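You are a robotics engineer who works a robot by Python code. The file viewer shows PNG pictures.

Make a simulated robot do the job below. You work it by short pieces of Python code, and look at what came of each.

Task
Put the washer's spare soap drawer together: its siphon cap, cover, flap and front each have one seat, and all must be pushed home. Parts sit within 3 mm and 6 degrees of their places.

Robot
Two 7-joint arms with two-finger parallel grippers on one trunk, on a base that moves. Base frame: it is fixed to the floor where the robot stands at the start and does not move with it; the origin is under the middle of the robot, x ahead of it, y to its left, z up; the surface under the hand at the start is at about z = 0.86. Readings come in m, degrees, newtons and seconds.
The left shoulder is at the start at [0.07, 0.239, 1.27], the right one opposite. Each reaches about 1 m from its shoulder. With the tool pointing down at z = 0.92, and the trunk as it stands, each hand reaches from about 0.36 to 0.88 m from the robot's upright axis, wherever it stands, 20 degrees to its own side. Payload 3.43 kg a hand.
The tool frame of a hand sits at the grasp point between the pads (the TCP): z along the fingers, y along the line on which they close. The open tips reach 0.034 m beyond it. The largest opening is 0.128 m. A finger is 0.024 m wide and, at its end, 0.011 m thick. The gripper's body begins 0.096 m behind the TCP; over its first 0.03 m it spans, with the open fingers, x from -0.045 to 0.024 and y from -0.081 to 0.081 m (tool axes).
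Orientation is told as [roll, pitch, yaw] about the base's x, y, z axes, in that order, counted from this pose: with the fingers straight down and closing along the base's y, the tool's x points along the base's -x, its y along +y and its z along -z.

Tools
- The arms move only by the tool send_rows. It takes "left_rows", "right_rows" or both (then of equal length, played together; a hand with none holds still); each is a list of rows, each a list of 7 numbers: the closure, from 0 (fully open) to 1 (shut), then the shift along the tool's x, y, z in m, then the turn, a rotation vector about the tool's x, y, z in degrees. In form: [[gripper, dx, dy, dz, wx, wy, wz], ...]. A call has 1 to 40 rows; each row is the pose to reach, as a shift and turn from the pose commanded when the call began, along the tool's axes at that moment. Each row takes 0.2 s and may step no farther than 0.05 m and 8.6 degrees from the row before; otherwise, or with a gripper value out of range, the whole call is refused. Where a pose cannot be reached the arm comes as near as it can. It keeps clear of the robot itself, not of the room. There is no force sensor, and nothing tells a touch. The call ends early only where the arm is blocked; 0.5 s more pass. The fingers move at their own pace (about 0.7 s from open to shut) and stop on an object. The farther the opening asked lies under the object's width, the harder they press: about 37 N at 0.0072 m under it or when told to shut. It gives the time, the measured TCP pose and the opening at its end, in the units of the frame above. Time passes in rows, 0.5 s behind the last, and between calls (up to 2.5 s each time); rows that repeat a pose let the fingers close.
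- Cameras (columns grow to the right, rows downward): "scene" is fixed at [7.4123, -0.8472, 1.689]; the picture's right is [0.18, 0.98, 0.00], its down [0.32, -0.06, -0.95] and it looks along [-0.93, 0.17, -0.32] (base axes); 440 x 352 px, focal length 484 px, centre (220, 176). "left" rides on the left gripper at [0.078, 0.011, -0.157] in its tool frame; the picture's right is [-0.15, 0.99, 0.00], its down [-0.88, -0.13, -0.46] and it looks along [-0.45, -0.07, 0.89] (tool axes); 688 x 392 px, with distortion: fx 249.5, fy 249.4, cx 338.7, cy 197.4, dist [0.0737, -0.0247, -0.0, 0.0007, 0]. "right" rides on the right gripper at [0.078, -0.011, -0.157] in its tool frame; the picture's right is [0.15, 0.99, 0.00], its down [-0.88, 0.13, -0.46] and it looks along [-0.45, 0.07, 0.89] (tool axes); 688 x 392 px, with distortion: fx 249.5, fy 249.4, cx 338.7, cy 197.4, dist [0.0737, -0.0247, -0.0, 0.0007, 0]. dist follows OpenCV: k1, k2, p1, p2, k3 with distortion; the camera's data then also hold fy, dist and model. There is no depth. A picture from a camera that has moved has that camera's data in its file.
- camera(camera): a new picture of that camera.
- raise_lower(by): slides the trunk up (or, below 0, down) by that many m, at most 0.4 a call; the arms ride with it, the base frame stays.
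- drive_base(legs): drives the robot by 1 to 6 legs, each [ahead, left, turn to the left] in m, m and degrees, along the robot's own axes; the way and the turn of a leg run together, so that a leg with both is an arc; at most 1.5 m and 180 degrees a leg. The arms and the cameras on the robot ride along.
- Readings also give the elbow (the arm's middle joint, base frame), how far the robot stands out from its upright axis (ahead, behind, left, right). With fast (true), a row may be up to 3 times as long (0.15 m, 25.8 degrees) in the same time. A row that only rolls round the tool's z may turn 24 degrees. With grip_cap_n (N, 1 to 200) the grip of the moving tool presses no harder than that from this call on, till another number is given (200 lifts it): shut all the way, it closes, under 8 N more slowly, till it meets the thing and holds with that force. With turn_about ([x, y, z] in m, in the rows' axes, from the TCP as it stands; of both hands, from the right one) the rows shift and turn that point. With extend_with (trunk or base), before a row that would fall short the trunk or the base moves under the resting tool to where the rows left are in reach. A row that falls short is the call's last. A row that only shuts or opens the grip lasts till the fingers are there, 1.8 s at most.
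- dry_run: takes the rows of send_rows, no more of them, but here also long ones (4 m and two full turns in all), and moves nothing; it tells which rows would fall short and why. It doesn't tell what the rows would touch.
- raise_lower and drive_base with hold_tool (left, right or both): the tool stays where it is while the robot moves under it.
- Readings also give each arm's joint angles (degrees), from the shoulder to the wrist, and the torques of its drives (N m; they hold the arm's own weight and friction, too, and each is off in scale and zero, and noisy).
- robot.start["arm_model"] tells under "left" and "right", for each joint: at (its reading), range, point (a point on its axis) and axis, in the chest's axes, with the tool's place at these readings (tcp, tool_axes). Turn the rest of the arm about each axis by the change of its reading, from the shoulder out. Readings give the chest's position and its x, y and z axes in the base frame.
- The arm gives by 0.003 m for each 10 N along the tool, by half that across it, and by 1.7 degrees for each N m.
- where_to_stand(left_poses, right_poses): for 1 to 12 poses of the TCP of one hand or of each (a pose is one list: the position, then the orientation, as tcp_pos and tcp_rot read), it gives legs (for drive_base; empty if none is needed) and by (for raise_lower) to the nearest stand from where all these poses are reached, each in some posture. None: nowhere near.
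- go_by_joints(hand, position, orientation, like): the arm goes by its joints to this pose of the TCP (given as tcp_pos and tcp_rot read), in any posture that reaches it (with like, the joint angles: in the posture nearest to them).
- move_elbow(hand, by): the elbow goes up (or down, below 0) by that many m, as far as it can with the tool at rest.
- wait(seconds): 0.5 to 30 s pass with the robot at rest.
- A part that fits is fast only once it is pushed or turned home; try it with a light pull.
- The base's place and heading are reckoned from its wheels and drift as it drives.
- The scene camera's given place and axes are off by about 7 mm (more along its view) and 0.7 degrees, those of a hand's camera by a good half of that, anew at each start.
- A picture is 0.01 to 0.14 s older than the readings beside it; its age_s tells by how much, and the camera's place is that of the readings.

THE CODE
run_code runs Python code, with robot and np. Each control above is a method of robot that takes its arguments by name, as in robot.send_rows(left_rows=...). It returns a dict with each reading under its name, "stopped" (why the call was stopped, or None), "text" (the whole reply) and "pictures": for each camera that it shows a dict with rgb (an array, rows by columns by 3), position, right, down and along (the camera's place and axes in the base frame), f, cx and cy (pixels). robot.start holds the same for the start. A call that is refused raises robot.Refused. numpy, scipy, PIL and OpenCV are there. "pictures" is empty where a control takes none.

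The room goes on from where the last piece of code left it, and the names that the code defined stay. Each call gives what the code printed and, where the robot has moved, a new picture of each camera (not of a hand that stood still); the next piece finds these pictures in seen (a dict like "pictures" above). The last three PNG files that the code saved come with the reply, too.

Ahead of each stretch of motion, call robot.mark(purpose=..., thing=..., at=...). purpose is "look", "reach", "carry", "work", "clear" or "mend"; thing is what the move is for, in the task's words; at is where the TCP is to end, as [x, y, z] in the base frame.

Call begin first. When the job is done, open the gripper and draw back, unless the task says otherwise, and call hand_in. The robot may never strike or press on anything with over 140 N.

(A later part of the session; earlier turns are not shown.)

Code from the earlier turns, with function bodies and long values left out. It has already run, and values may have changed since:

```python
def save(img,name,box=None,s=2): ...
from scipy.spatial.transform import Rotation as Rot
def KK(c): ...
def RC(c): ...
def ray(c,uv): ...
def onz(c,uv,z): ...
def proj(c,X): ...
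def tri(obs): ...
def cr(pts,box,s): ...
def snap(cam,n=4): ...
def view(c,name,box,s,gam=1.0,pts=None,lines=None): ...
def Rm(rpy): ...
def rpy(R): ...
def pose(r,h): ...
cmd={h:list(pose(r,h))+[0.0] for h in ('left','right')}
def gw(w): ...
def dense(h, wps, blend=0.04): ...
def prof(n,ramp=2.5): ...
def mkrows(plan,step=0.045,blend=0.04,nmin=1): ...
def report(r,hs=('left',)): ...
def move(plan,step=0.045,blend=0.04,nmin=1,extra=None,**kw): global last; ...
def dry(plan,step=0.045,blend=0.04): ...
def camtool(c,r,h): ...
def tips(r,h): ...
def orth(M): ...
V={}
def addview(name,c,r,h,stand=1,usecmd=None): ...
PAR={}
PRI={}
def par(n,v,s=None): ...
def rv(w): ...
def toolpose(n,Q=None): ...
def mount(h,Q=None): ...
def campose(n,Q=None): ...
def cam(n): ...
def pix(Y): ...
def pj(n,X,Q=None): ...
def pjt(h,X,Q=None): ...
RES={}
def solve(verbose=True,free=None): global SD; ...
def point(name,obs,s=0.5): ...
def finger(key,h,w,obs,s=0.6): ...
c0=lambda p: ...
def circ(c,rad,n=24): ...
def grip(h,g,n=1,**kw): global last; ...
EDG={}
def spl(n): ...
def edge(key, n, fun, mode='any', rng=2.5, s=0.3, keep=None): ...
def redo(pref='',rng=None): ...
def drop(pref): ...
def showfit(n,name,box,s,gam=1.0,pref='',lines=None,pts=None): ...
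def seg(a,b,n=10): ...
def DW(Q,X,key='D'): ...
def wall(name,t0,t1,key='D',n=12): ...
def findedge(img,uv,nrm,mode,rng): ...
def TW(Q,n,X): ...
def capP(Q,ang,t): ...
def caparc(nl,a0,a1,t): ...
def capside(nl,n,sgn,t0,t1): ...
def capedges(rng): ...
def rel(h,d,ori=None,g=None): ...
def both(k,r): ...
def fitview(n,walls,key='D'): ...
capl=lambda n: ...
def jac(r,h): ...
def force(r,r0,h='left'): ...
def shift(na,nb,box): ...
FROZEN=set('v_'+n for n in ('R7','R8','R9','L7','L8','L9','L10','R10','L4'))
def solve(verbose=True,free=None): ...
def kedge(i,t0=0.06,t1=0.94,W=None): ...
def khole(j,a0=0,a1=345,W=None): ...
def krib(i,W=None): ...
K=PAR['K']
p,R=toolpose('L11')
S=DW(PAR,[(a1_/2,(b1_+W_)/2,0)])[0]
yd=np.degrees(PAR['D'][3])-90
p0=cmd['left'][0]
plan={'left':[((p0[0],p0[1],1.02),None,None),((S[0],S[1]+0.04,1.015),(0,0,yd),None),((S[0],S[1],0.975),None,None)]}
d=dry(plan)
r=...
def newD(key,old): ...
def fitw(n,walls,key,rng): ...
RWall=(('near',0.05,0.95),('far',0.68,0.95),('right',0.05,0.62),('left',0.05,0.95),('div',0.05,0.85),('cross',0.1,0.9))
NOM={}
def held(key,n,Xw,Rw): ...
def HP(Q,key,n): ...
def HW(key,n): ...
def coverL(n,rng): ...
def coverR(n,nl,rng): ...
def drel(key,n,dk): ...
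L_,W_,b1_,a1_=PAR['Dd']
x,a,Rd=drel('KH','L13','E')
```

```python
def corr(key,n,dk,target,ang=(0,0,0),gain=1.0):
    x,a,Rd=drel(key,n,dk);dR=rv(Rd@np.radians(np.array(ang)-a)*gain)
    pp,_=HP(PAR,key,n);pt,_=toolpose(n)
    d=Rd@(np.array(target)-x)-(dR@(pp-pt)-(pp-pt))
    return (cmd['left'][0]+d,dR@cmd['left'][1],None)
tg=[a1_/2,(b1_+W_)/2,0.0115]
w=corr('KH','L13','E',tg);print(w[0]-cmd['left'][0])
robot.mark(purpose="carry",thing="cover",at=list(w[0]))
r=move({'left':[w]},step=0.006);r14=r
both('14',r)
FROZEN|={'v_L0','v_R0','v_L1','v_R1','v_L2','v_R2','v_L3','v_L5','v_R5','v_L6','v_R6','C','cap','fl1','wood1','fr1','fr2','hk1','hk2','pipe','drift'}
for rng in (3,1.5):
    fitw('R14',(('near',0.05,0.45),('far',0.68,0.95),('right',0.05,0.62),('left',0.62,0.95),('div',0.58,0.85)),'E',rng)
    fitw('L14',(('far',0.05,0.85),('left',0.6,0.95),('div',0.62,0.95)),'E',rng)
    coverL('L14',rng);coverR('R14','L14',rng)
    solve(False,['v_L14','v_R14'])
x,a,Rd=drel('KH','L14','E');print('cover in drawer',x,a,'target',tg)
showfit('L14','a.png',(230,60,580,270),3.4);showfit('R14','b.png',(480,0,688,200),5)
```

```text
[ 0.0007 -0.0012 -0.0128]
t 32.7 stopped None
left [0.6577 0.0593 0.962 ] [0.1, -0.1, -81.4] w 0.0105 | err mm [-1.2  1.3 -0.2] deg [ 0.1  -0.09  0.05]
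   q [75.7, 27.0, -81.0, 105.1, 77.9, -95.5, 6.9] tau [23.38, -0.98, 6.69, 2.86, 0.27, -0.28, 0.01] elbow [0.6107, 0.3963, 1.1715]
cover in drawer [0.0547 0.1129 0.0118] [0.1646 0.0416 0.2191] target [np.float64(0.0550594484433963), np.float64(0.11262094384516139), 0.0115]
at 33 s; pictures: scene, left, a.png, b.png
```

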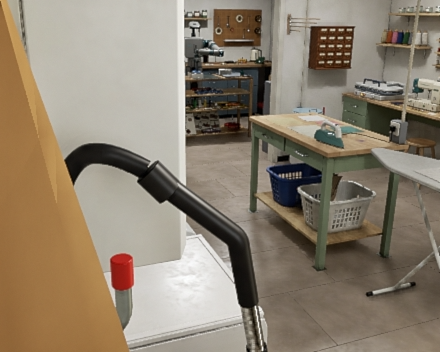

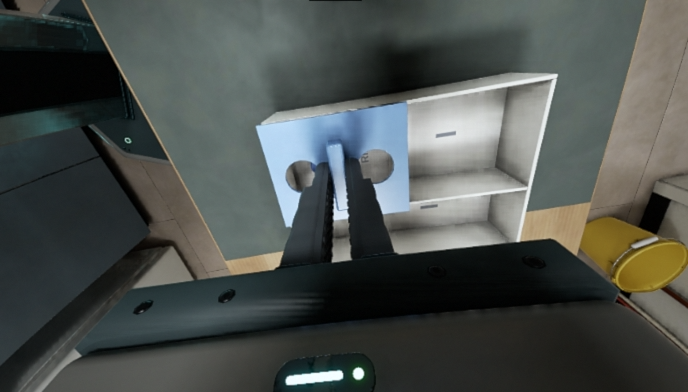

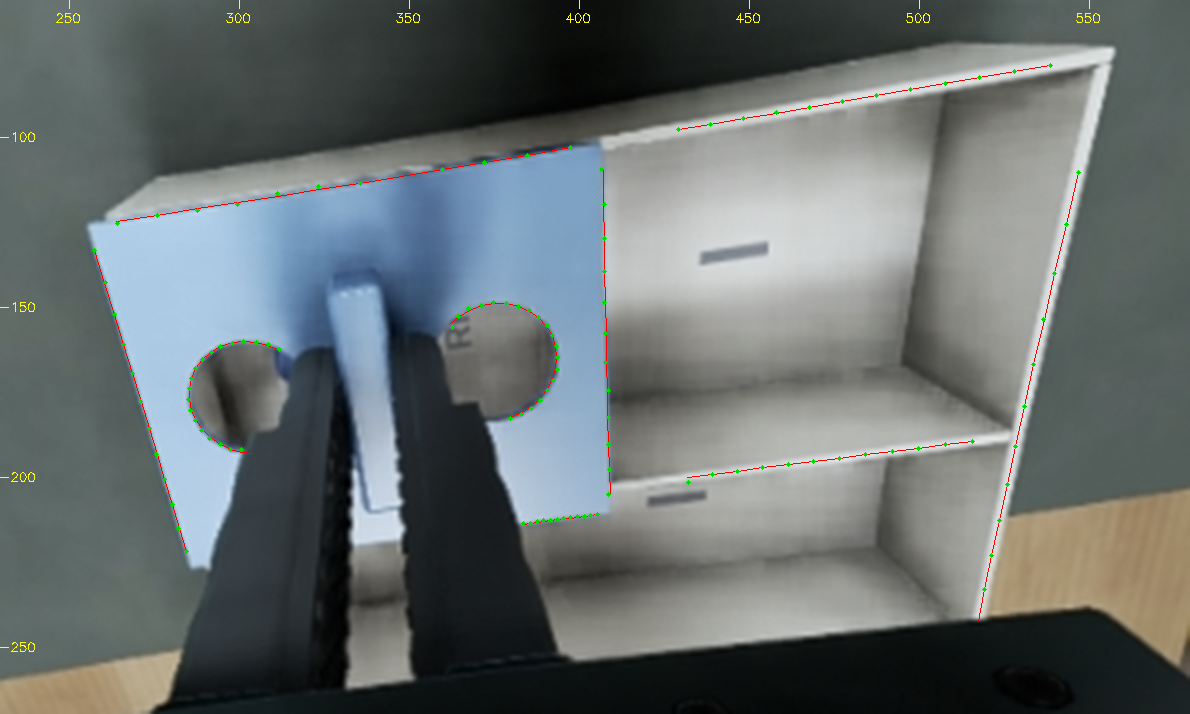

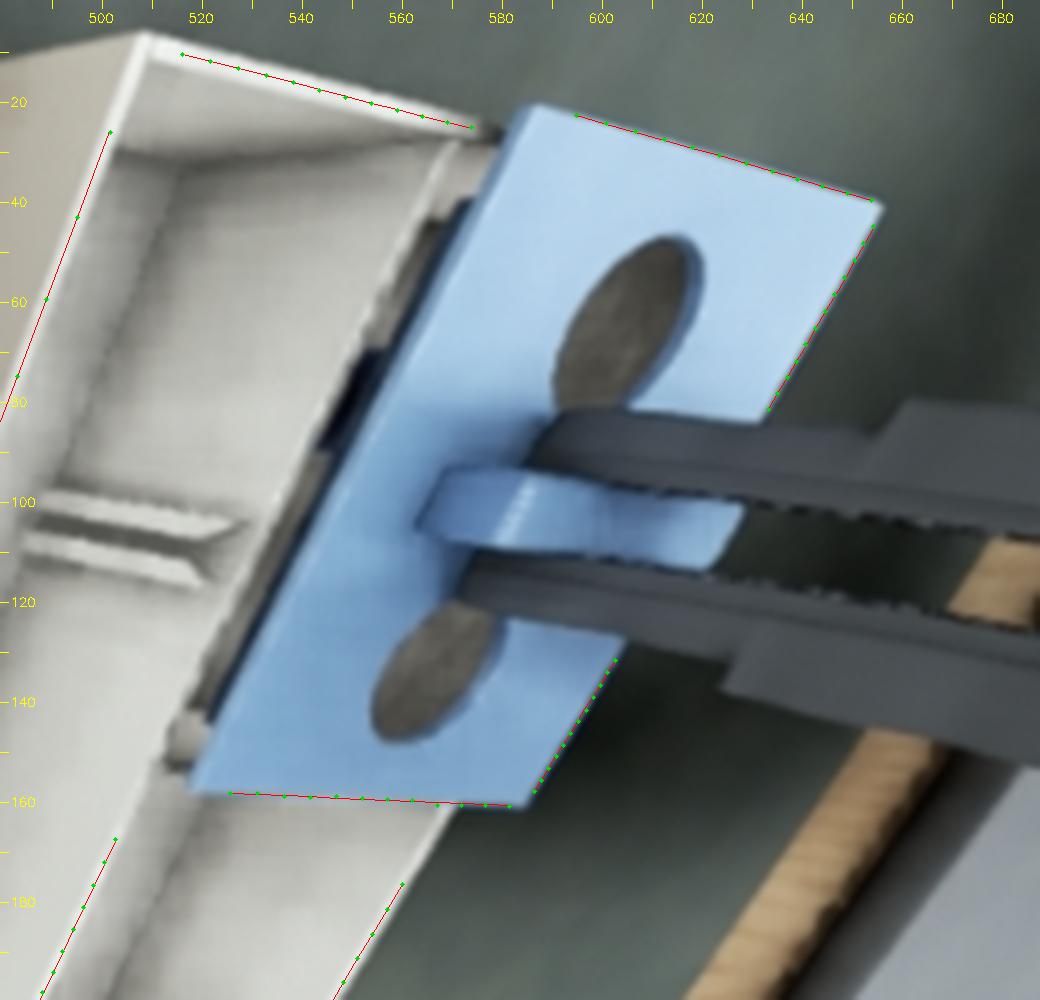

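```python
w=corr('KH','L14','E',[tg[0],tg[1],-0.002],gain=0.5)
robot.mark(purpose="work",thing="cover",at=[w[0][0],w[0][1],0.9535])
r=move({'left':[w]},step=0.004);print('force',force(r,r14))
def covercheck(k,r):
    both(k,r);nl,nr='L'+k,'R'+k
    for n in (nl,nr): PRI['v_'+n]=(np.zeros(6),np.r_[[0.002]*3,[np.radians(0.3)]*3])
    key='KH'
    for rng in (3,1.5):
        fitw(nr,(('near',0.05,0.35),('far',0.68,0.95),('right',0.05,0.62),('left',0.62,0.95),('div',0.58,0.85)),'E',rng)
        fitw(nl,(('far',0.05,0.8),('left',0.6,0.95),('div',0.64,0.95)),'E',rng)
        solve(False,['v_'+nl,'v_'+nr])
        coverL(nl,rng);coverR(nr,nl,rng)
        solve(False,['v_'+nl,'v_'+nr])
    x,a,Rd=drel('KH',nl,'E');print('cover in drawer',x,a,{k_:round(float(np.sqrt(np.mean(np.ravel(f(PAR))**2))),2) for k_,f in RES.items() if k_.endswith(k)})
    showfit(nl,'a.png',(230,60,580,270),3.4);showfit(nr,'b.png',(480,0,688,200),5)
    for k_ in [k_ for k_ in RES if k_.endswith('@'+nl) or k_.endswith('@'+nr)]: RES.pop(k_);EDG.pop(k_)
    FROZEN.update(['v_'+nl,'v_'+nr])
covercheck('15',r)
```

```text
t 34.0 stopped None
left [0.6577 0.0589 0.9535] [0.0, 0.0, -81.4] w 0.0105 | err mm [-1.6  1.1  5.1] deg [0.26 0.05 0.16]
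   q [75.3, 26.8, -82.1, 104.2, 77.3, -94.2, 6.4] tau [19.44, -2.78, 4.3, 1.74, -0.1, 0.88, 0.02] elbow [0.608, 0.3984, 1.1761]
force [-1.935   4.8634  9.9698]
cover in drawer [0.0551 0.1126 0.0035] [0.2217 0.0451 0.1819] {'Enear@R15': 0.13, 'Efar@R15': 0.13, 'Eright@R15': 0.83, 'Eleft@R15': 0.09, 'Ediv@R15': 0.2, 'Efar@L15': 0.14, 'Eleft@L15': 0.14, 'Ediv@L15': 0.11, 'KHe1@L15': 0.89, 'KHe0@L15': 0.25, 'KHe2@L15': 0.39, 'KHe3@L15': 0.81, 'KHh0@L15': 0.22, 'KHh1@L15': 0.46, 'KHe0@R15': 0.15, 'KHe1a@R15': 0.13, 'KHe1b@R15': 0.18, 'KHe2@R15': 0.31}
at 34 s; pictures: scene, left, a.png, b.png
```

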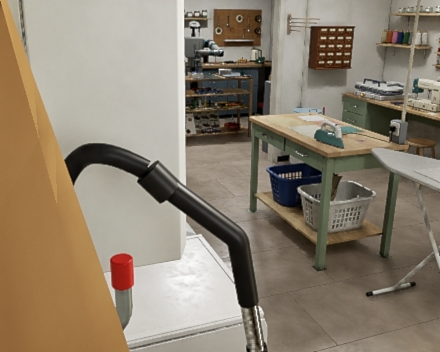

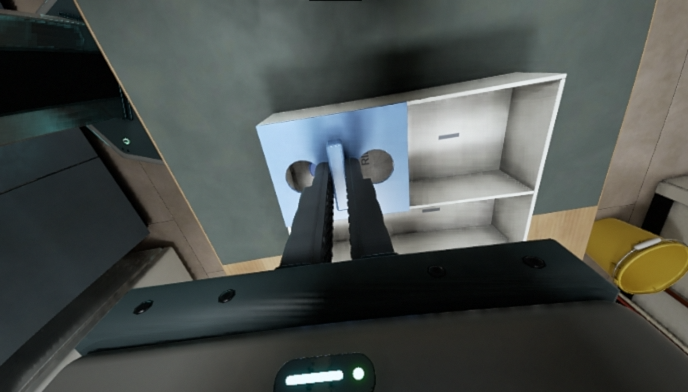

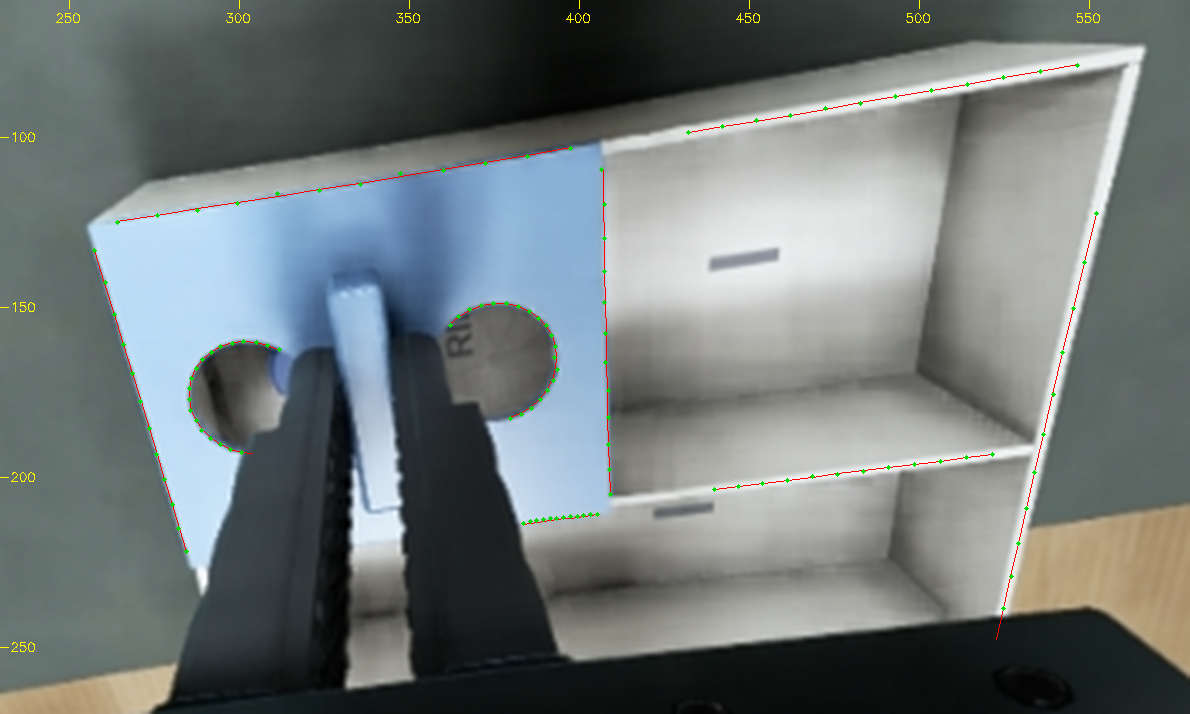

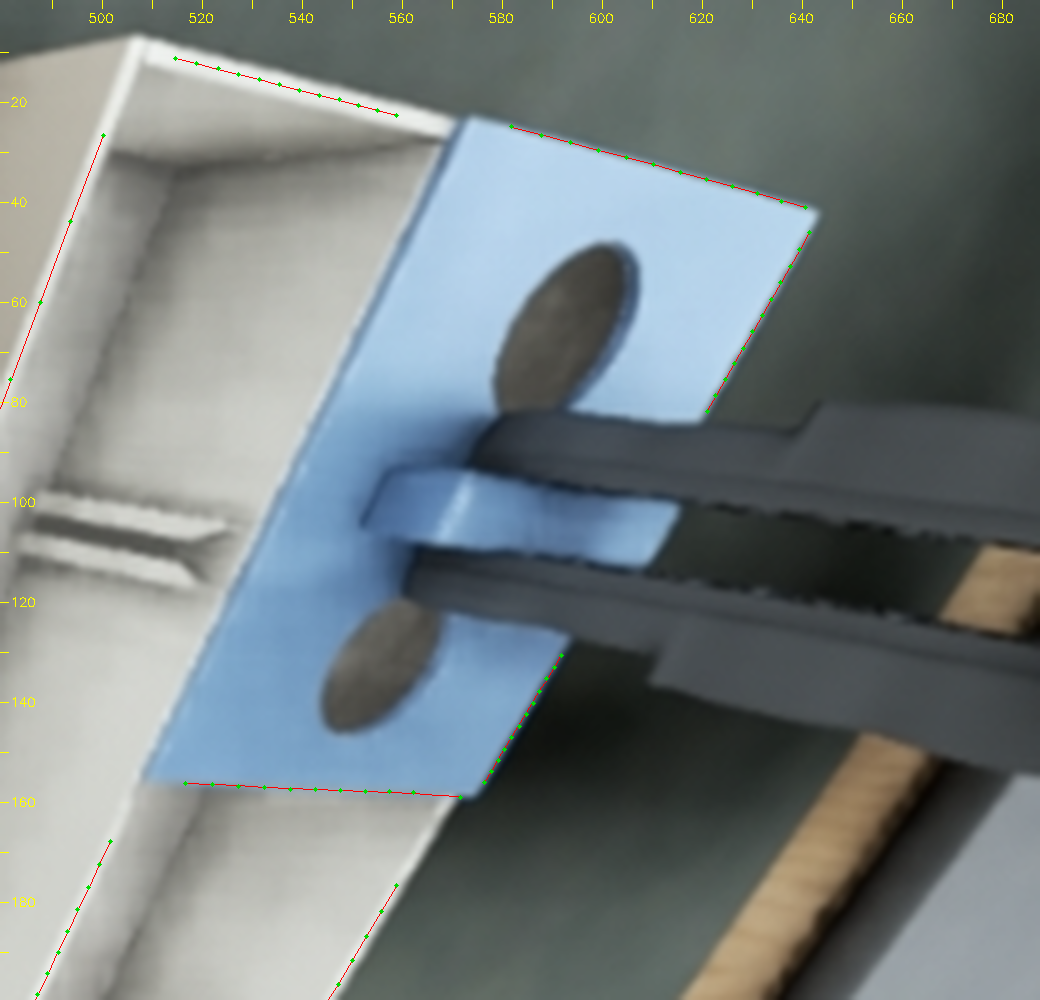

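```python
zc=0.9535
r=move({'left':[rel('left',(0,0,-0.0045))]},step=0.003);print('force',force(r,r14))
covercheck('16',r)
p0=cmd['left'][0]
robot.mark(purpose="work",thing="cover",at=[p0[0],p0[1],zc+0.0035])
r=move({'left':[((p0[0],p0[1],zc+0.0035),None,None)]},step=0.006);print('force',force(r,r14))
both('17',r);FROZEN.update(['v_L17','v_R17'])
for n in ('R14','R16','R17'):
    print(n,'near',shift('R11',n,(490,2,530,30)),'groove',shift('R11',n,(465,90,510,125)),'far',shift('R11',n,(505,205,545,245)),'bg',shift('R11',n,(575,205,640,255)),'bg2',shift('R11',n,(380,245,420,275)))
print('L cover',shift('L16','L17',(280,155,310,195)),'L far corner',shift('L16','L17',(545,65,575,95)),'L div',shift('L16','L17',(415,195,450,220)),'mat',shift('L16','L17',(560,195,605,225)))
view(cam('R17'),'c.png',(480,0,688,200),5)
```

```text
t 34.6 stopped None
left [0.6577 0.0588 0.9535] [0.1, 0.0, -81.4] w 0.0105 | err mm [-1.6  1.   9.6] deg [ 0.28 -0.05  0.16]
   q [75.2, 26.8, -82.1, 104.1, 77.2, -94.2, 6.3] tau [14.88, -2.47, 2.34, 1.21, 0.01, 1.61, 0.05] elbow [0.6078, 0.3932, 1.1725]
force [-1.9672  7.5218 18.5079]
cover in drawer [0.055  0.1127 0.0034] [ 0.2192 -0.0017  0.1791] {'Enear@R16': 0.11, 'Efar@R16': 0.14, 'Eright@R16': 0.92, 'Eleft@R16': 0.13, 'Ediv@R16': 0.21, 'Eleft@L16': 0.16, 'Ediv@L16': 0.13, 'KHe1@L16': 0.86, 'KHe0@L16': 0.24, 'KHe2@L16': 0.39, 'KHe3@L16': 0.82, 'KHh0@L16': 0.25, 'KHh1@L16': 0.44, 'KHe0@R16': 0.14, 'KHe1a@R16': 0.14, 'KHe1b@R16': 0.16, 'KHe2@R16': 0.32, 'Efar@L16': 0.12}
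t 35.9 stopped None
left [0.6583 0.0553 0.9555] [-0.2, 0.1, -81.4] w 0.0105 | err mm [-1.  -2.5 -1.5] deg [0.33 0.27 0.16]
   q [75.4, 26.7, -81.9, 104.3, 77.6, -94.6, 6.6] tau [25.37, -1.21, 7.13, 3.14, 0.25, -0.38, 0.03] elbow [0.6103, 0.3935, 1.1742]
force [ 0.0096 -0.3763 -2.9612]
R14 near (array([0.6 , 0.65]), 0.995) groove (array([0.69, 0.34]), 0.968) far (array([0.31, 0.07]), 0.999) bg (array([-0.13, -0.08]), 0.999) bg2 (array([ 0.5, -0.2]), 0.999)
R16 near (array([-0.89,  1.64]), 0.996) groove (array([-0.32,  0.85]), 0.966) far (array([-0.6 ,  0.25]), 0.997) bg (array([-0.72,  0.09]), 0.998) bg2 (array([-0.14, -0.09]), 0.999)
R17 near (array([ 0.97, -0.41]), 0.995) groove (array([ 0.63, -0.05]), 0.973) far (array([0.44, 0.37]), 0.997) bg (array([ 0.11, -0.27]), 0.999) bg2 (array([ 0.84, -0.34]), 0.999)
L cover (array([-0.  ,  0.01]), 0.999) L far corner (array([-0.21,  0.06]), 0.998) L div (array([ 0.05, -0.02]), 0.996) mat (array([ 0.45, -1.29]), 0.989)
at 36 s; pictures: scene, a.png, b.png, c.png
```

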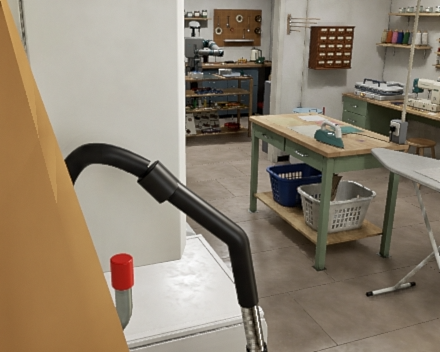

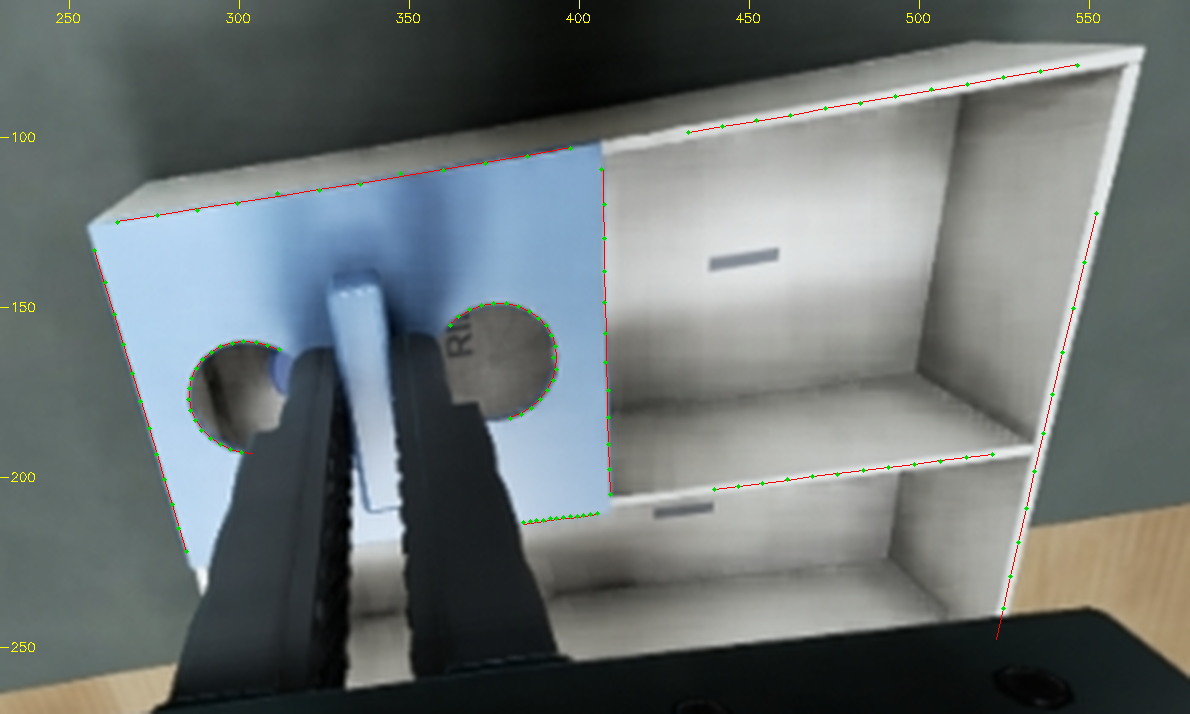

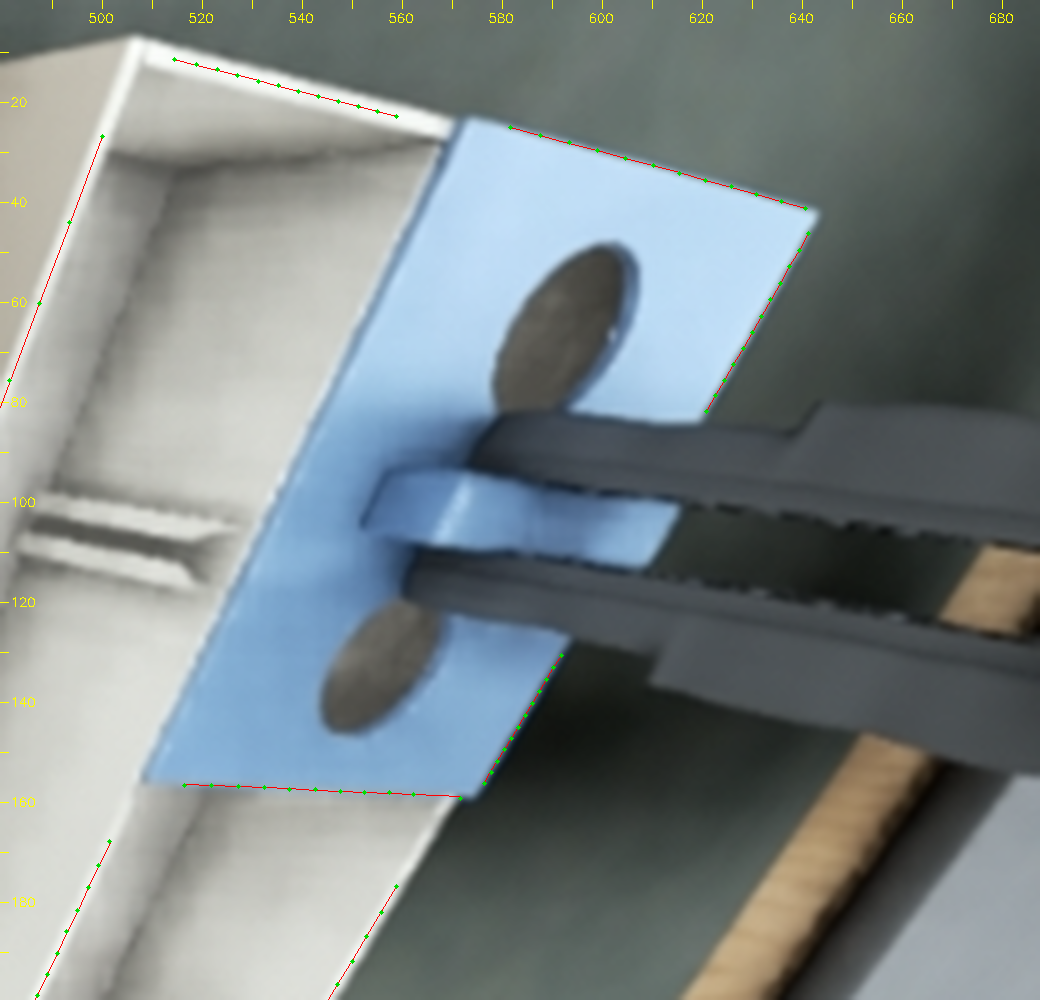

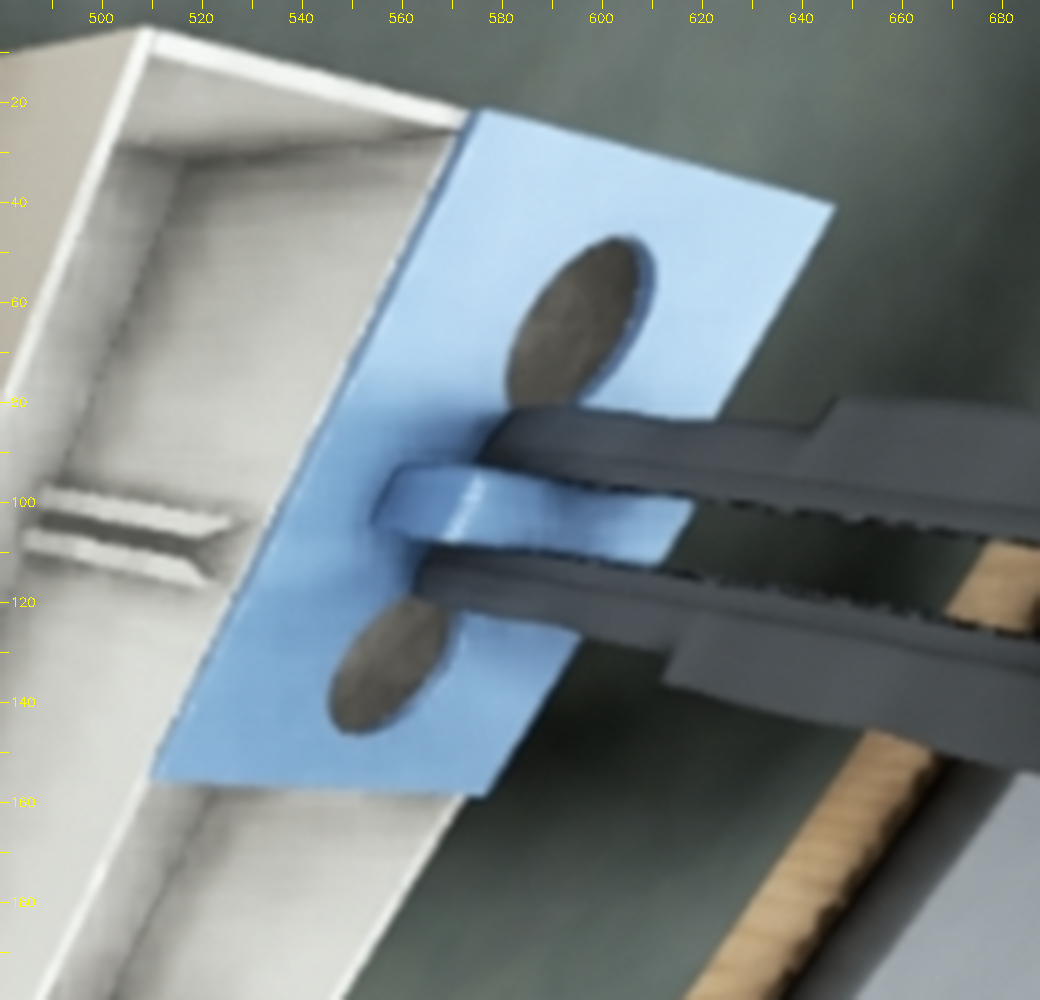

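```python
c2,c11=cam('L2'),cam('L11')
print('plate +y top near',tri([(c2,(526.3,193.3)),(c11,(438,48.3))]))
print('plate -y top far',tri([(c2,(459.3,207.3)),(c11,(463.5,143.5))]))
print('tab top',tri([(c2,(489.5,207.3)),(c11,(459.3,128.5))]),tri([(c2,(518.3,202.3)),(c11,(451,86))]),tri([(c2,(517.7,212.3)),(c11,(471.7,77))]),tri([(c2,(489.3,217.3)),(c11,(479.3,120))]))
print('tab low',tri([(c2,(480.7,197.8)),(c11,(448,122.7))]))
print('plate low',tri([(c2,(442.7,186)),(c11,(436.3,131))]))
print('wood top',tri([(c2,(498,175)),(c11,(413.5,66.5))]),tri([(c2,(451.5,183.5)),(c11,(430.5,129.7))]))
view(cam('L12'),'a.png',(405,30,510,160),8,gam=0.8)
view(cam('R11'),'b.png',(465,85,545,130),14)
view(V['L7']['c'],'c.png',(200,190,300,250),11)
```

```text
plate +y top near (array([0.6698, 0.731 , 0.915 ]), [array([-0.1,  0.2]), array([-0.4,  0. ])])
plate -y top far (array([0.6851, 0.6699, 0.915 ]), [array([-0.,  0.]), array([-0., -0.])])
tab top (array([0.6744, 0.6871, 0.9342]), [array([-0.,  0.]), array([-0., -0.])]) (array([0.6698, 0.7118, 0.9337]), [array([-0.1,  0.3]), array([-0.5,  0. ])]) (array([0.68  , 0.7138, 0.9347]), [array([-0.1,  0.3]), array([-0.7,  0.1])]) (array([0.6852, 0.6895, 0.9346]), [array([-0. ,  0.1]), array([-0.1,  0. ])])
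tab low (array([0.6738, 0.6874, 0.917 ]), [array([-0.1,  0.6]), array([-1.,  0.])])
plate low (array([0.682 , 0.6693, 0.8694]), [array([-0.1,  0.3]), array([-0.5, -0. ])])
wood top (array([0.6648, 0.7229, 0.8786]), [array([-0. ,  0.1]), array([-0.2,  0. ])]) (array([0.6745, 0.6743, 0.8789]), [array([-0.1,  0.2]), array([-0.4, -0. ])])
at 36 s; pictures: a.png, b.png, c.png
```

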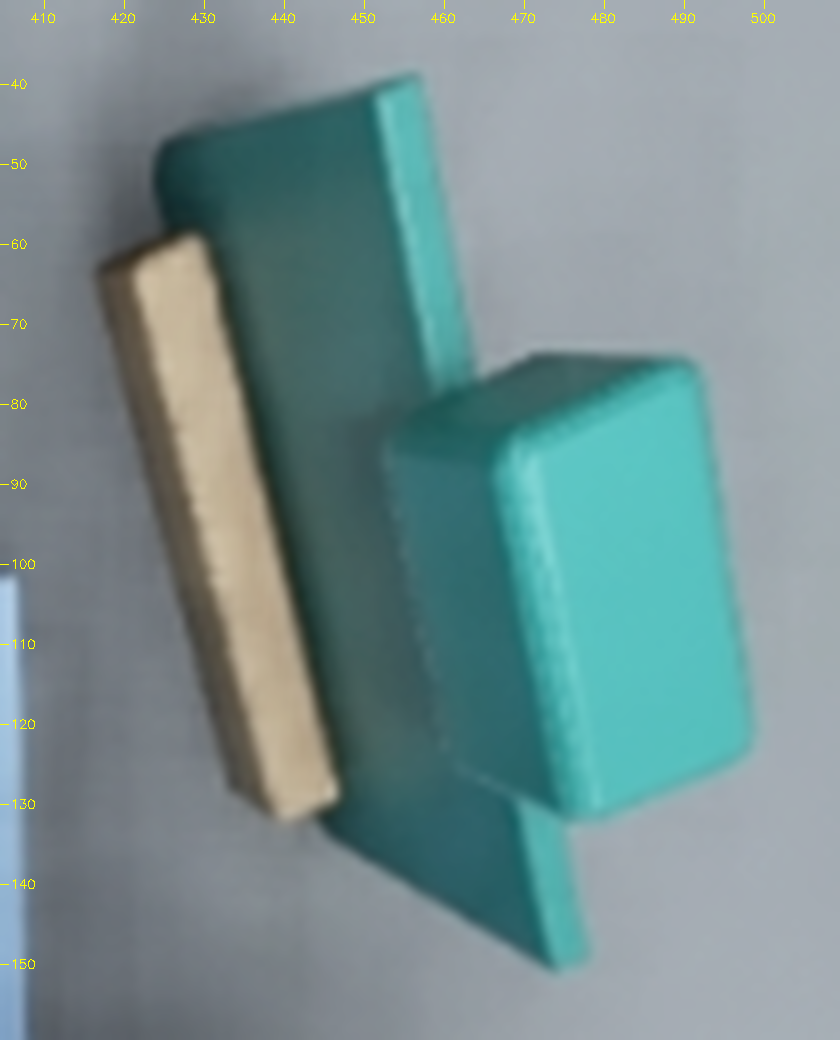

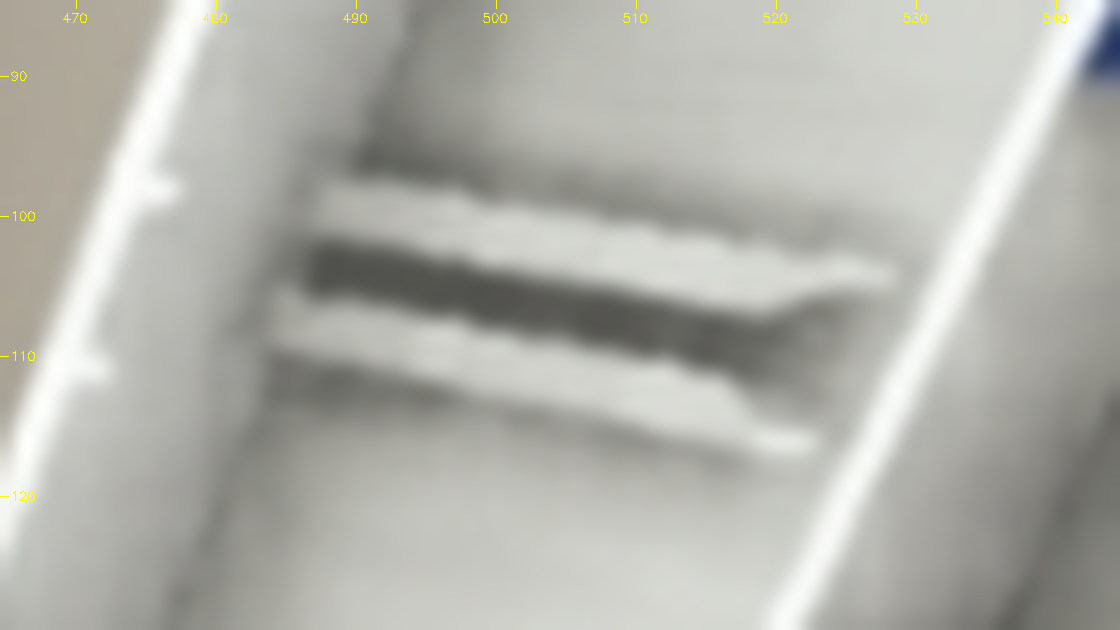

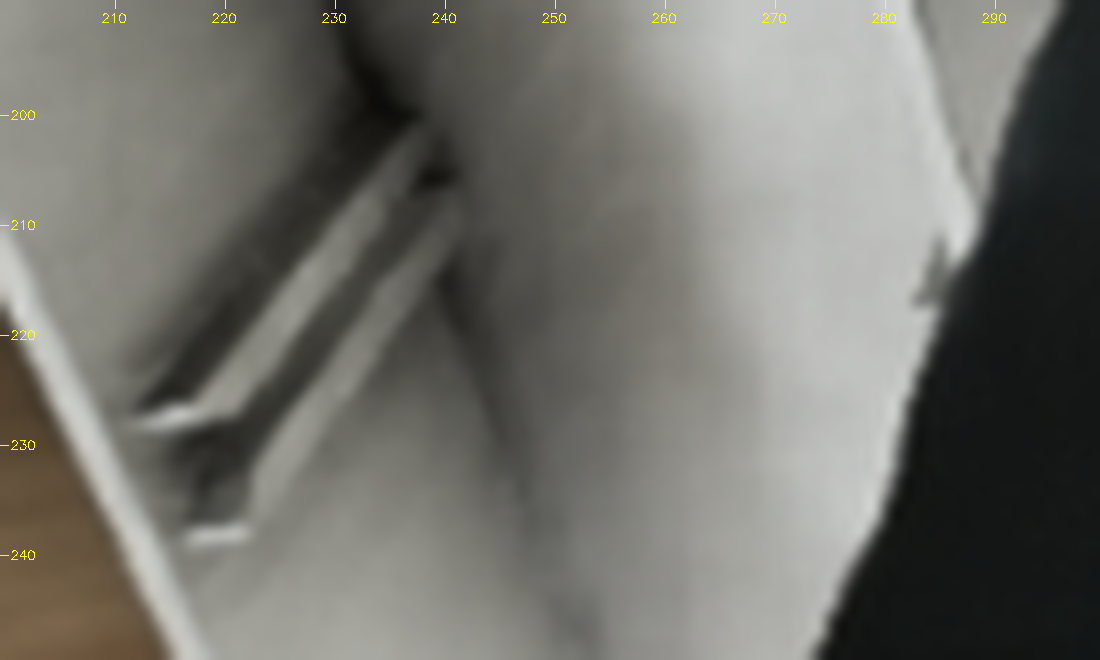

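```python
def toD(X,dk):
    d=PAR[dk];Rd=rv([d[4],d[5],0])@rv([0,0,d[3]]);return (np.array(X)-d[:3])@Rd
def onplane(c,uv,p0,nrm):
    v=ray(c,uv);p=np.array(c['position']);return p+v*(((p0-p)@nrm)/(v@nrm))[:,None]
RdE=rv([0,0,PAR['E'][3]])
for b in (0.0625,):
    print('div rails',toD(onplane(cam('R11'),[(524,104),(519,116),(515,108.6),(489,104),(519,107),(516,111.5)],DW(PAR,[(0,b,0)],'E')[0],RdE[:,1]),'E'))
print('right tips R11',toD(onplane(cam('R11'),[(477,98),(472,111.2)],DW(PAR,[(0,0.0055,0)],'E')[0],RdE[:,1]),'E'))
RdD=rv([0,0,PAR['D'][3]])
print('right tips L7',toD(onplane(cam('L7'),[(217,227),(222,238),(221.3,227),(222.5,232),(237,205),(240,207.5)],DW(PAR,[(0,0.0055,0)],'D')[0],RdD[:,1]),'D'))
par('F',[0.6775,0.7005,0.915,np.radians(11.3),0,0]);PRI['F']=(PAR['F'].copy(),np.array([1,1,1,1,0.03,0.03]))
par('Fd',[0.0015,0.0315,0.049,0.006,0.013,0.0195],[0.0005,0.002,0.003,0.001,0.001,0.002])
def fl(A,B,t0=0.1,t1=0.9,W=None,n=8):
    # A,B: (sa,sb,level): level 0 plate top, -1 plate bottom, 1 tab top, 2 tab foot
    def f(Q):
        t,w,h,ta,tb,th=Q['Fd']
        def P_(q):
            sa,sb,l=q
            return np.array([sa*t,sb*w,l*h]) if l<=0 else np.array([sa*ta,sb*tb,th if l==1 else 0.001])
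        a,b=P_(A),P_(B);X=seg(a+t0*(b-a),a+t1*(b-a),n)
        return DW(Q,X,'F') if W is None else W(Q,X)
    return f
FROZEN-={'v_L12'}
for rng in (3,1.5):
    for n in ('L11','L12'):
        edge('Fa',n,fl((1,1,0),(1,-1,0),0.03,0.26),'any',rng);edge('Fb',n,fl((-1,1,0),(-1,-1,0),0.03,0.28),'any',rng)
        edge('Fc',n,fl((1,1,0),(1,-1,0),0.84,0.97),'any',rng);edge('Fd_',n,fl((-1,1,0),(-1,-1,0),0.82,0.97),'any',rng)
        edge('Fe',n,fl((-1,1,0),(-1,1,-1),0.05,0.8),'any',rng);edge('Ff',n,fl((-1,-1,0),(-1,-1,-1),0.05,0.8),'any',rng)
        edge('Fg',n,fl((1,1,1),(1,-1,1),0.15,0.85),'any',rng);edge('Fh',n,fl((1,-1,1),(-1,-1,1),0.2,0.8),'any',rng);edge('Fi',n,fl((1,1,1),(1,1,2),0.25,0.8),'any',rng)
    n='L2'
    edge('Fa',n,fl((1,1,0),(1,-1,0),0.03,0.2),'any',rng);edge('Fc',n,fl((1,1,0),(1,-1,0),0.75,0.97),'any',rng)
    edge('Fe',n,fl((-1,1,0),(-1,1,-1),0.05,0.8),'any',rng);edge('Ff',n,fl((1,-1,0),(1,-1,-1),0.05,0.8),'any',rng)
    edge('Fg',n,fl((1,1,1),(1,-1,1),0.15,0.85),'any',rng);edge('Fj',n,fl((1,-1,1),(1,-1,2),0.2,0.8),'any',rng);edge('Fk',n,fl((1,1,1),(-1,1,1),0.25,0.8),'any',rng)
    solve(False,['F','Fd'])
print(PAR['F'],np.degrees(PAR['F'][3:]),PAR['Fd'],SD['F'],SD['Fd'])
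showfit('L12','a.png',(405,30,510,160),7,pref='F');showfit('L2','b.png',(430,160,540,225),10,pref='F')
```

```text
div rails [[ 0.0633  0.0625 -0.004 ]
 [ 0.0742  0.0625 -0.0034]
 [ 0.0685  0.0625 -0.011 ]
 [ 0.0688  0.0625 -0.0439]
 [ 0.0665  0.0625 -0.0076]
 [ 0.0709  0.0625 -0.0086]]
right tips R11 [[ 0.0628  0.0055 -0.002 ]
 [ 0.074   0.0055 -0.002 ]]
right tips L7 [[ 0.0635  0.0055 -0.004 ]
 [ 0.0749  0.0055 -0.004 ]
 [ 0.0671  0.0055 -0.0093]
 [ 0.0715  0.0055 -0.008 ]
 [ 0.0664  0.0055 -0.047 ]
 [ 0.0714  0.0055 -0.0507]]
[ 0.678   0.7006  0.9131  0.1962 -0.0005  0.018 ] [11.2399 -0.0275  1.0326] [0.0015 0.0317 0.0491 0.0044 0.0124 0.0218] [0.0001 0.     0.0004 0.0014 0.0022 0.0066] [0.     0.0001 0.003  0.0002 0.     0.0004]
at 36 s; pictures: a.png, b.png
```

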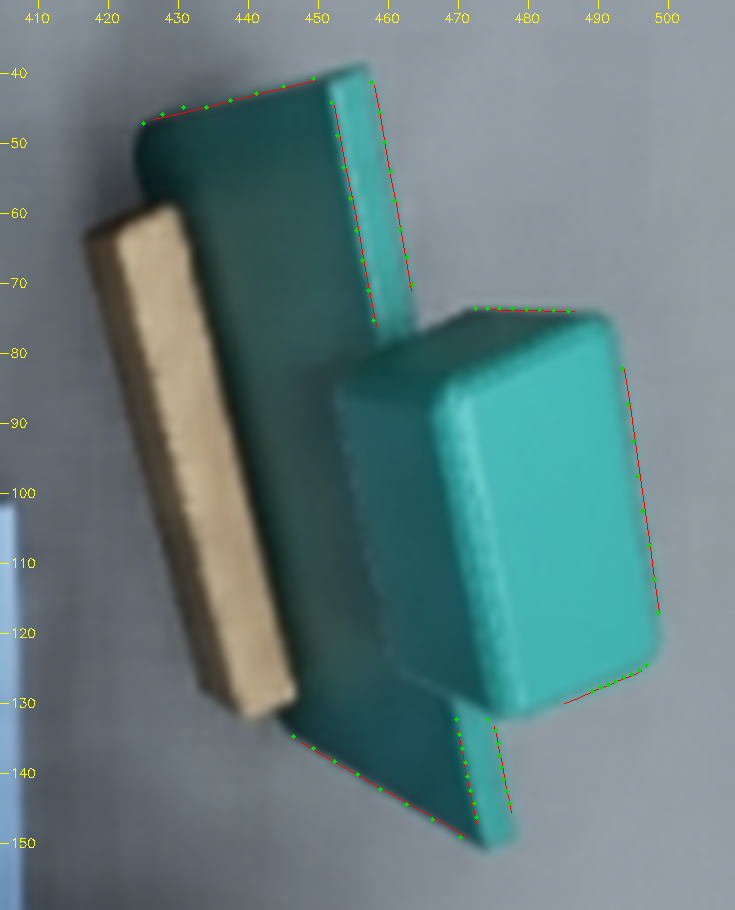

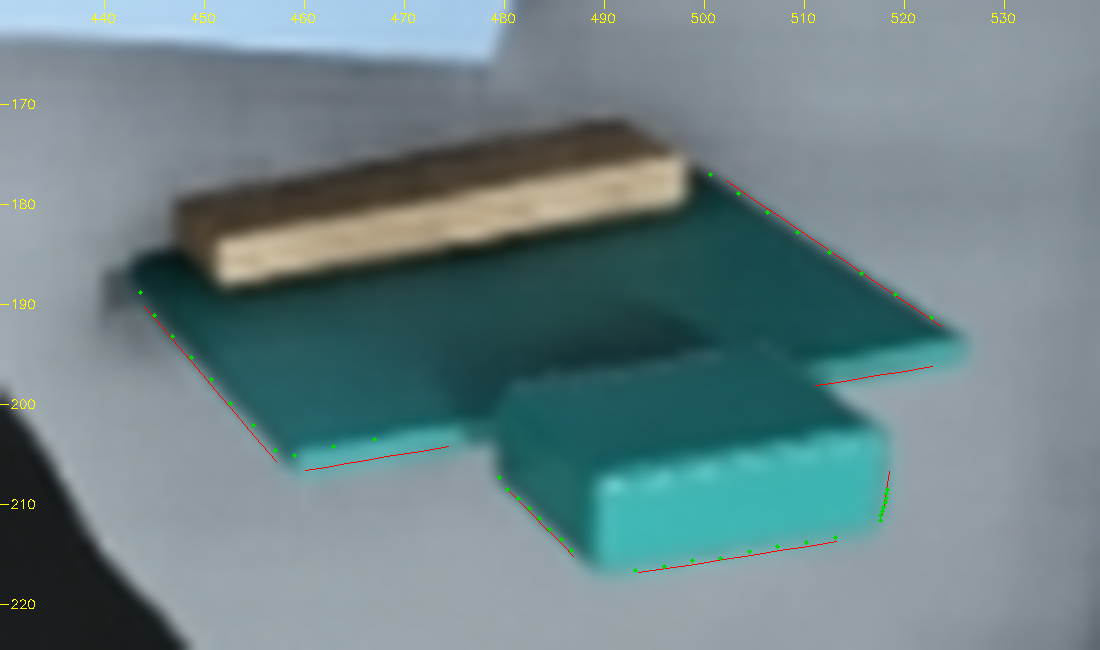

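```python
drop('F')
p0=cmd['left'][0]
robot.mark(purpose="clear",thing="cover",at=[p0[0],p0[1],zc])
r=move({'left':[((p0[0],p0[1],zc),None,None)]},step=0.004,extra=[gw(0.036)])
F=PAR['F'];yf=np.degrees(F[3])-90
plan={'left':[((p0[0],p0[1],1.02),None,None),((F[0],F[1]-0.02,1.02),(0,0,yf),None),((F[0],F[1],0.978),None,None)]}
d=dry(plan)
if 'every row is in reach' in d['text']:
    robot.mark(purpose="reach",thing="flap",at=[F[0],F[1],0.978])
    r=move(plan)
    both('18',r)
    FL=lambda W=None:[fl(a,b,0,1,W)(PAR) for a,b in [((1,1,0),(1,-1,0)),((-1,1,0),(-1,-1,0)),((1,1,0),(1,1,-1)),((-1,1,0),(-1,1,-1)),((1,-1,0),(1,-1,-1)),((-1,-1,0),(-1,-1,-1)),((1,1,-1),(1,-1,-1)),((1,1,1),(1,-1,1)),((-1,1,1),(-1,-1,1)),((1,1,1),(-1,1,1)),((1,-1,1),(-1,-1,1))]]
    view(cam('L18'),'a.png',(290,110,390,220),9,gam=0.8,lines=FL())
    view(cam('R18'),'b.png',(400,0,660,260),4)
```

```text
t 36.5 stopped None
left [0.658  0.057  0.9547] [0.2, 0.1, -81.5] w 0.0357 | err mm [-1.3 -0.8  1.2] deg [ 0.39 -0.13  0.06]
   q [75.2, 26.7, -82.0, 104.5, 77.0, -94.3, 6.7] tau [23.3, -1.77, 6.09, 2.98, 0.17, -0.25, 0.04] elbow [0.608, 0.3946, 1.1743]
19 rows: every row is in reach
t 41.6 stopped None
left [0.6775 0.7003 0.9792] [0.1, 0.1, -78.8] w 0.0357 | err mm [-0.5 -0.3  1.2] deg [ 0.12 -0.08 -0.04]
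   q [65.4, 87.1, -71.8, 84.3, 89.2, -83.2, -69.9] tau [10.71, 7.84, 7.12, 1.56, 0.24, -0.49, 0.08] elbow [0.3357, 0.7174, 1.2569]
at 42 s; pictures: scene, left, a.png, b.png
```

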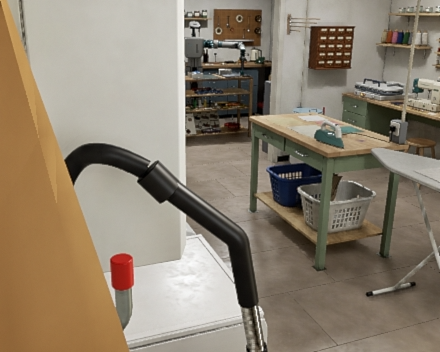

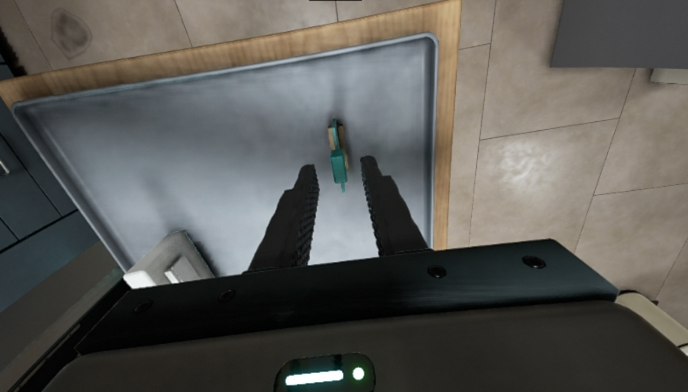

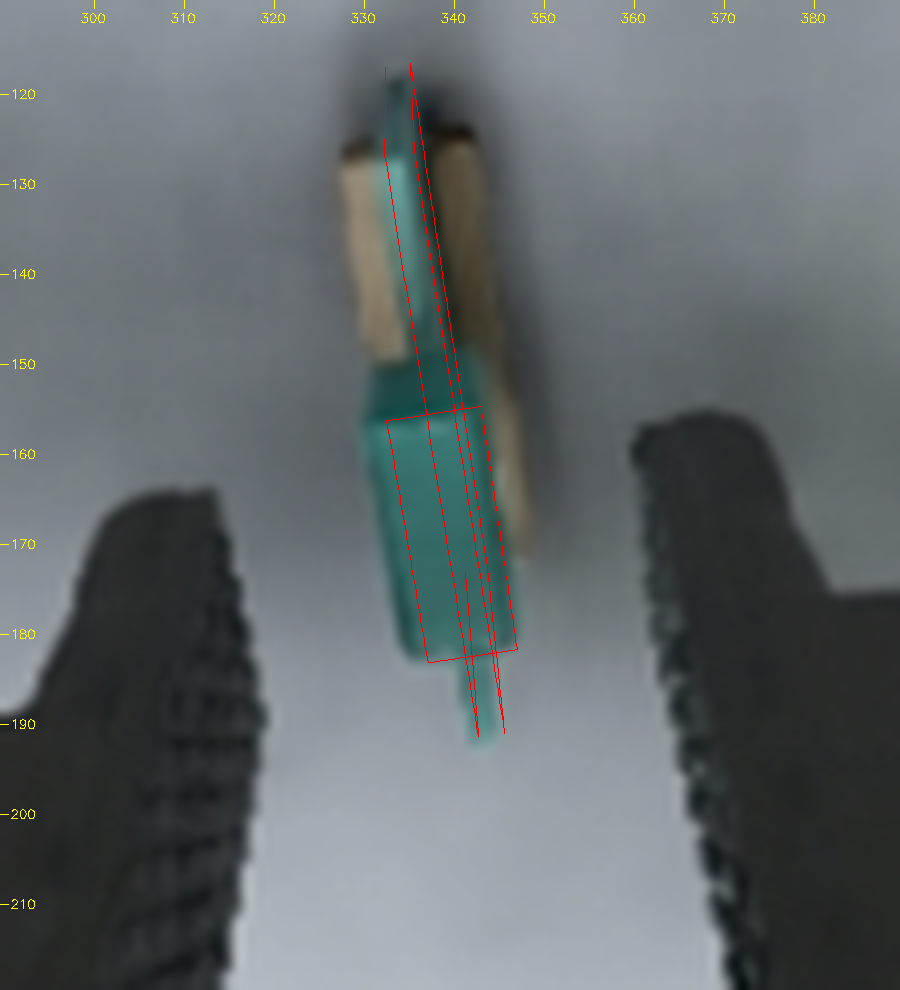

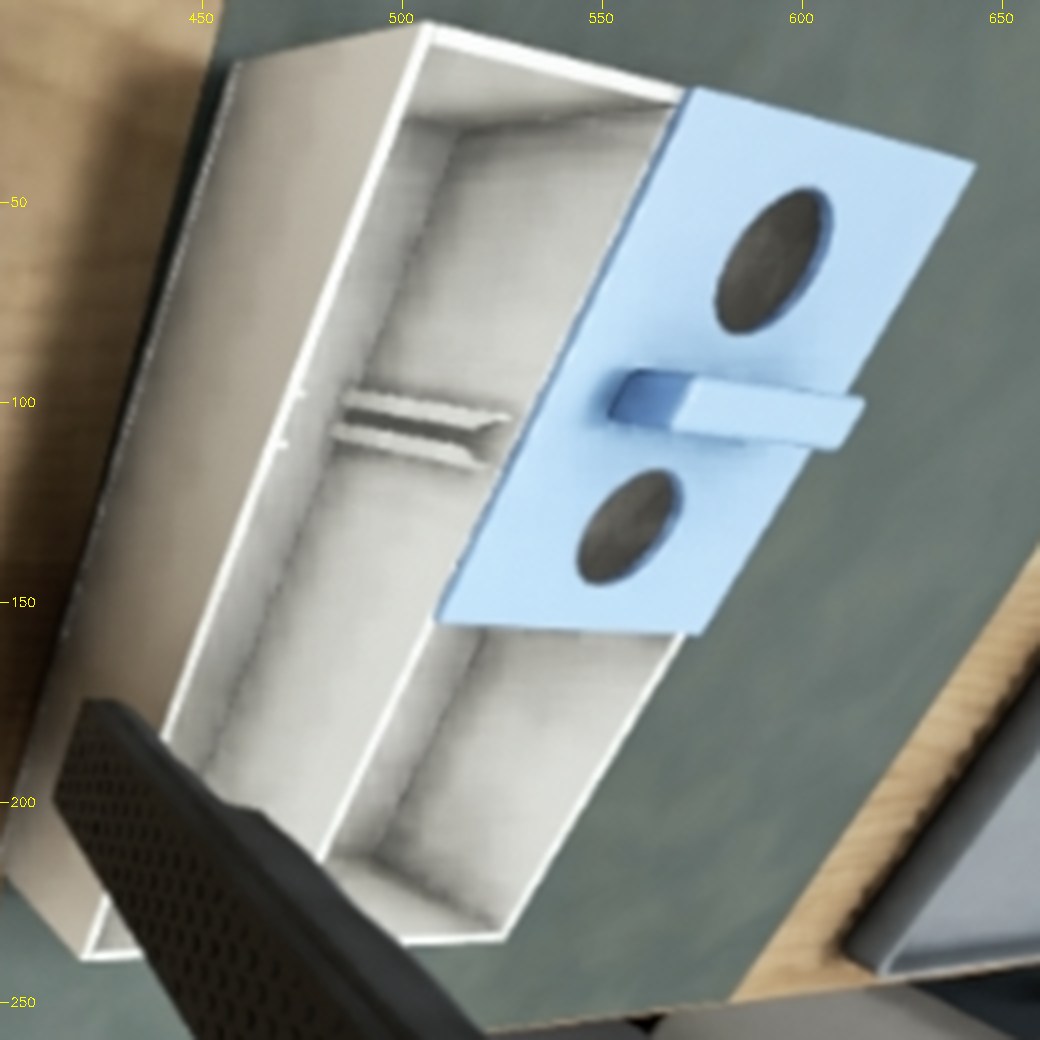

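```python
p,R=toolpose('L18');print(p,rpy(R))
PAR['F'][:3]=np.r_[F[:2],0.9145]-0.0009*R[:,1]-0.0004*R[:,0];PAR['F'][4:]=0
PAR['Fd'][:]=[0.0015,0.0316,0.0485,0.0055,0.0125,0.0205]
F=PAR['F'];d=np.r_[F[:2],0.9515]-p;print(F,d)
robot.mark(purpose="reach",thing="flap",at=[F[0],F[1],0.9515])
r=move({'left':[rel('left',d,None,gw(0.03))]},step=0.014)
addview('L19',snap('left'),r,'left',usecmd=cmd['left'])
view(cam('L19'),'a.png',(290,110,390,220),9,gam=0.8,lines=FL())
r=grip('left',1.0)
addview('L20',snap('left'),r,'left',usecmd=cmd['left'])
view(cam('L20'),'b.png',(290,110,390,220),9,gam=0.8,lines=FL())
```

```text
[0.6775 0.7001 0.9784] [  0.0302   0.079  -78.7906]
[0.6772 0.7    0.9145 0.1962 0.     0.    ] [-0.0003 -0.0001 -0.0269]
t 42.5 stopped None
left [0.6759 0.6994 0.953 ] [0.0, 0.1, -78.8] w 0.03 | err mm [-1.9 -1.1  1.9] deg [ 0.1   0.02 -0.04]
   q [62.8, 86.6, -73.1, 83.7, 89.4, -79.5, -70.0] tau [10.46, 9.27, 6.28, 1.36, 0.25, -0.21, 0.1] elbow [0.3392, 0.7174, 1.2524]
t 43.0 stopped None
left [0.6761 0.6995 0.9528] [0.0, 0.1, -78.8] w 0.0106 | err mm [-1.7 -1.   1.7] deg [ 0.1   0.02 -0.04]
   q [62.8, 86.6, -73.1, 83.6, 89.4, -79.4, -70.1] tau [9.73, 8.15, 6.02, 1.19, 0.29, -0.42, 0.1] elbow [0.3392, 0.7174, 1.2524]
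at 43 s; pictures: scene, left, a.png, b.png
```

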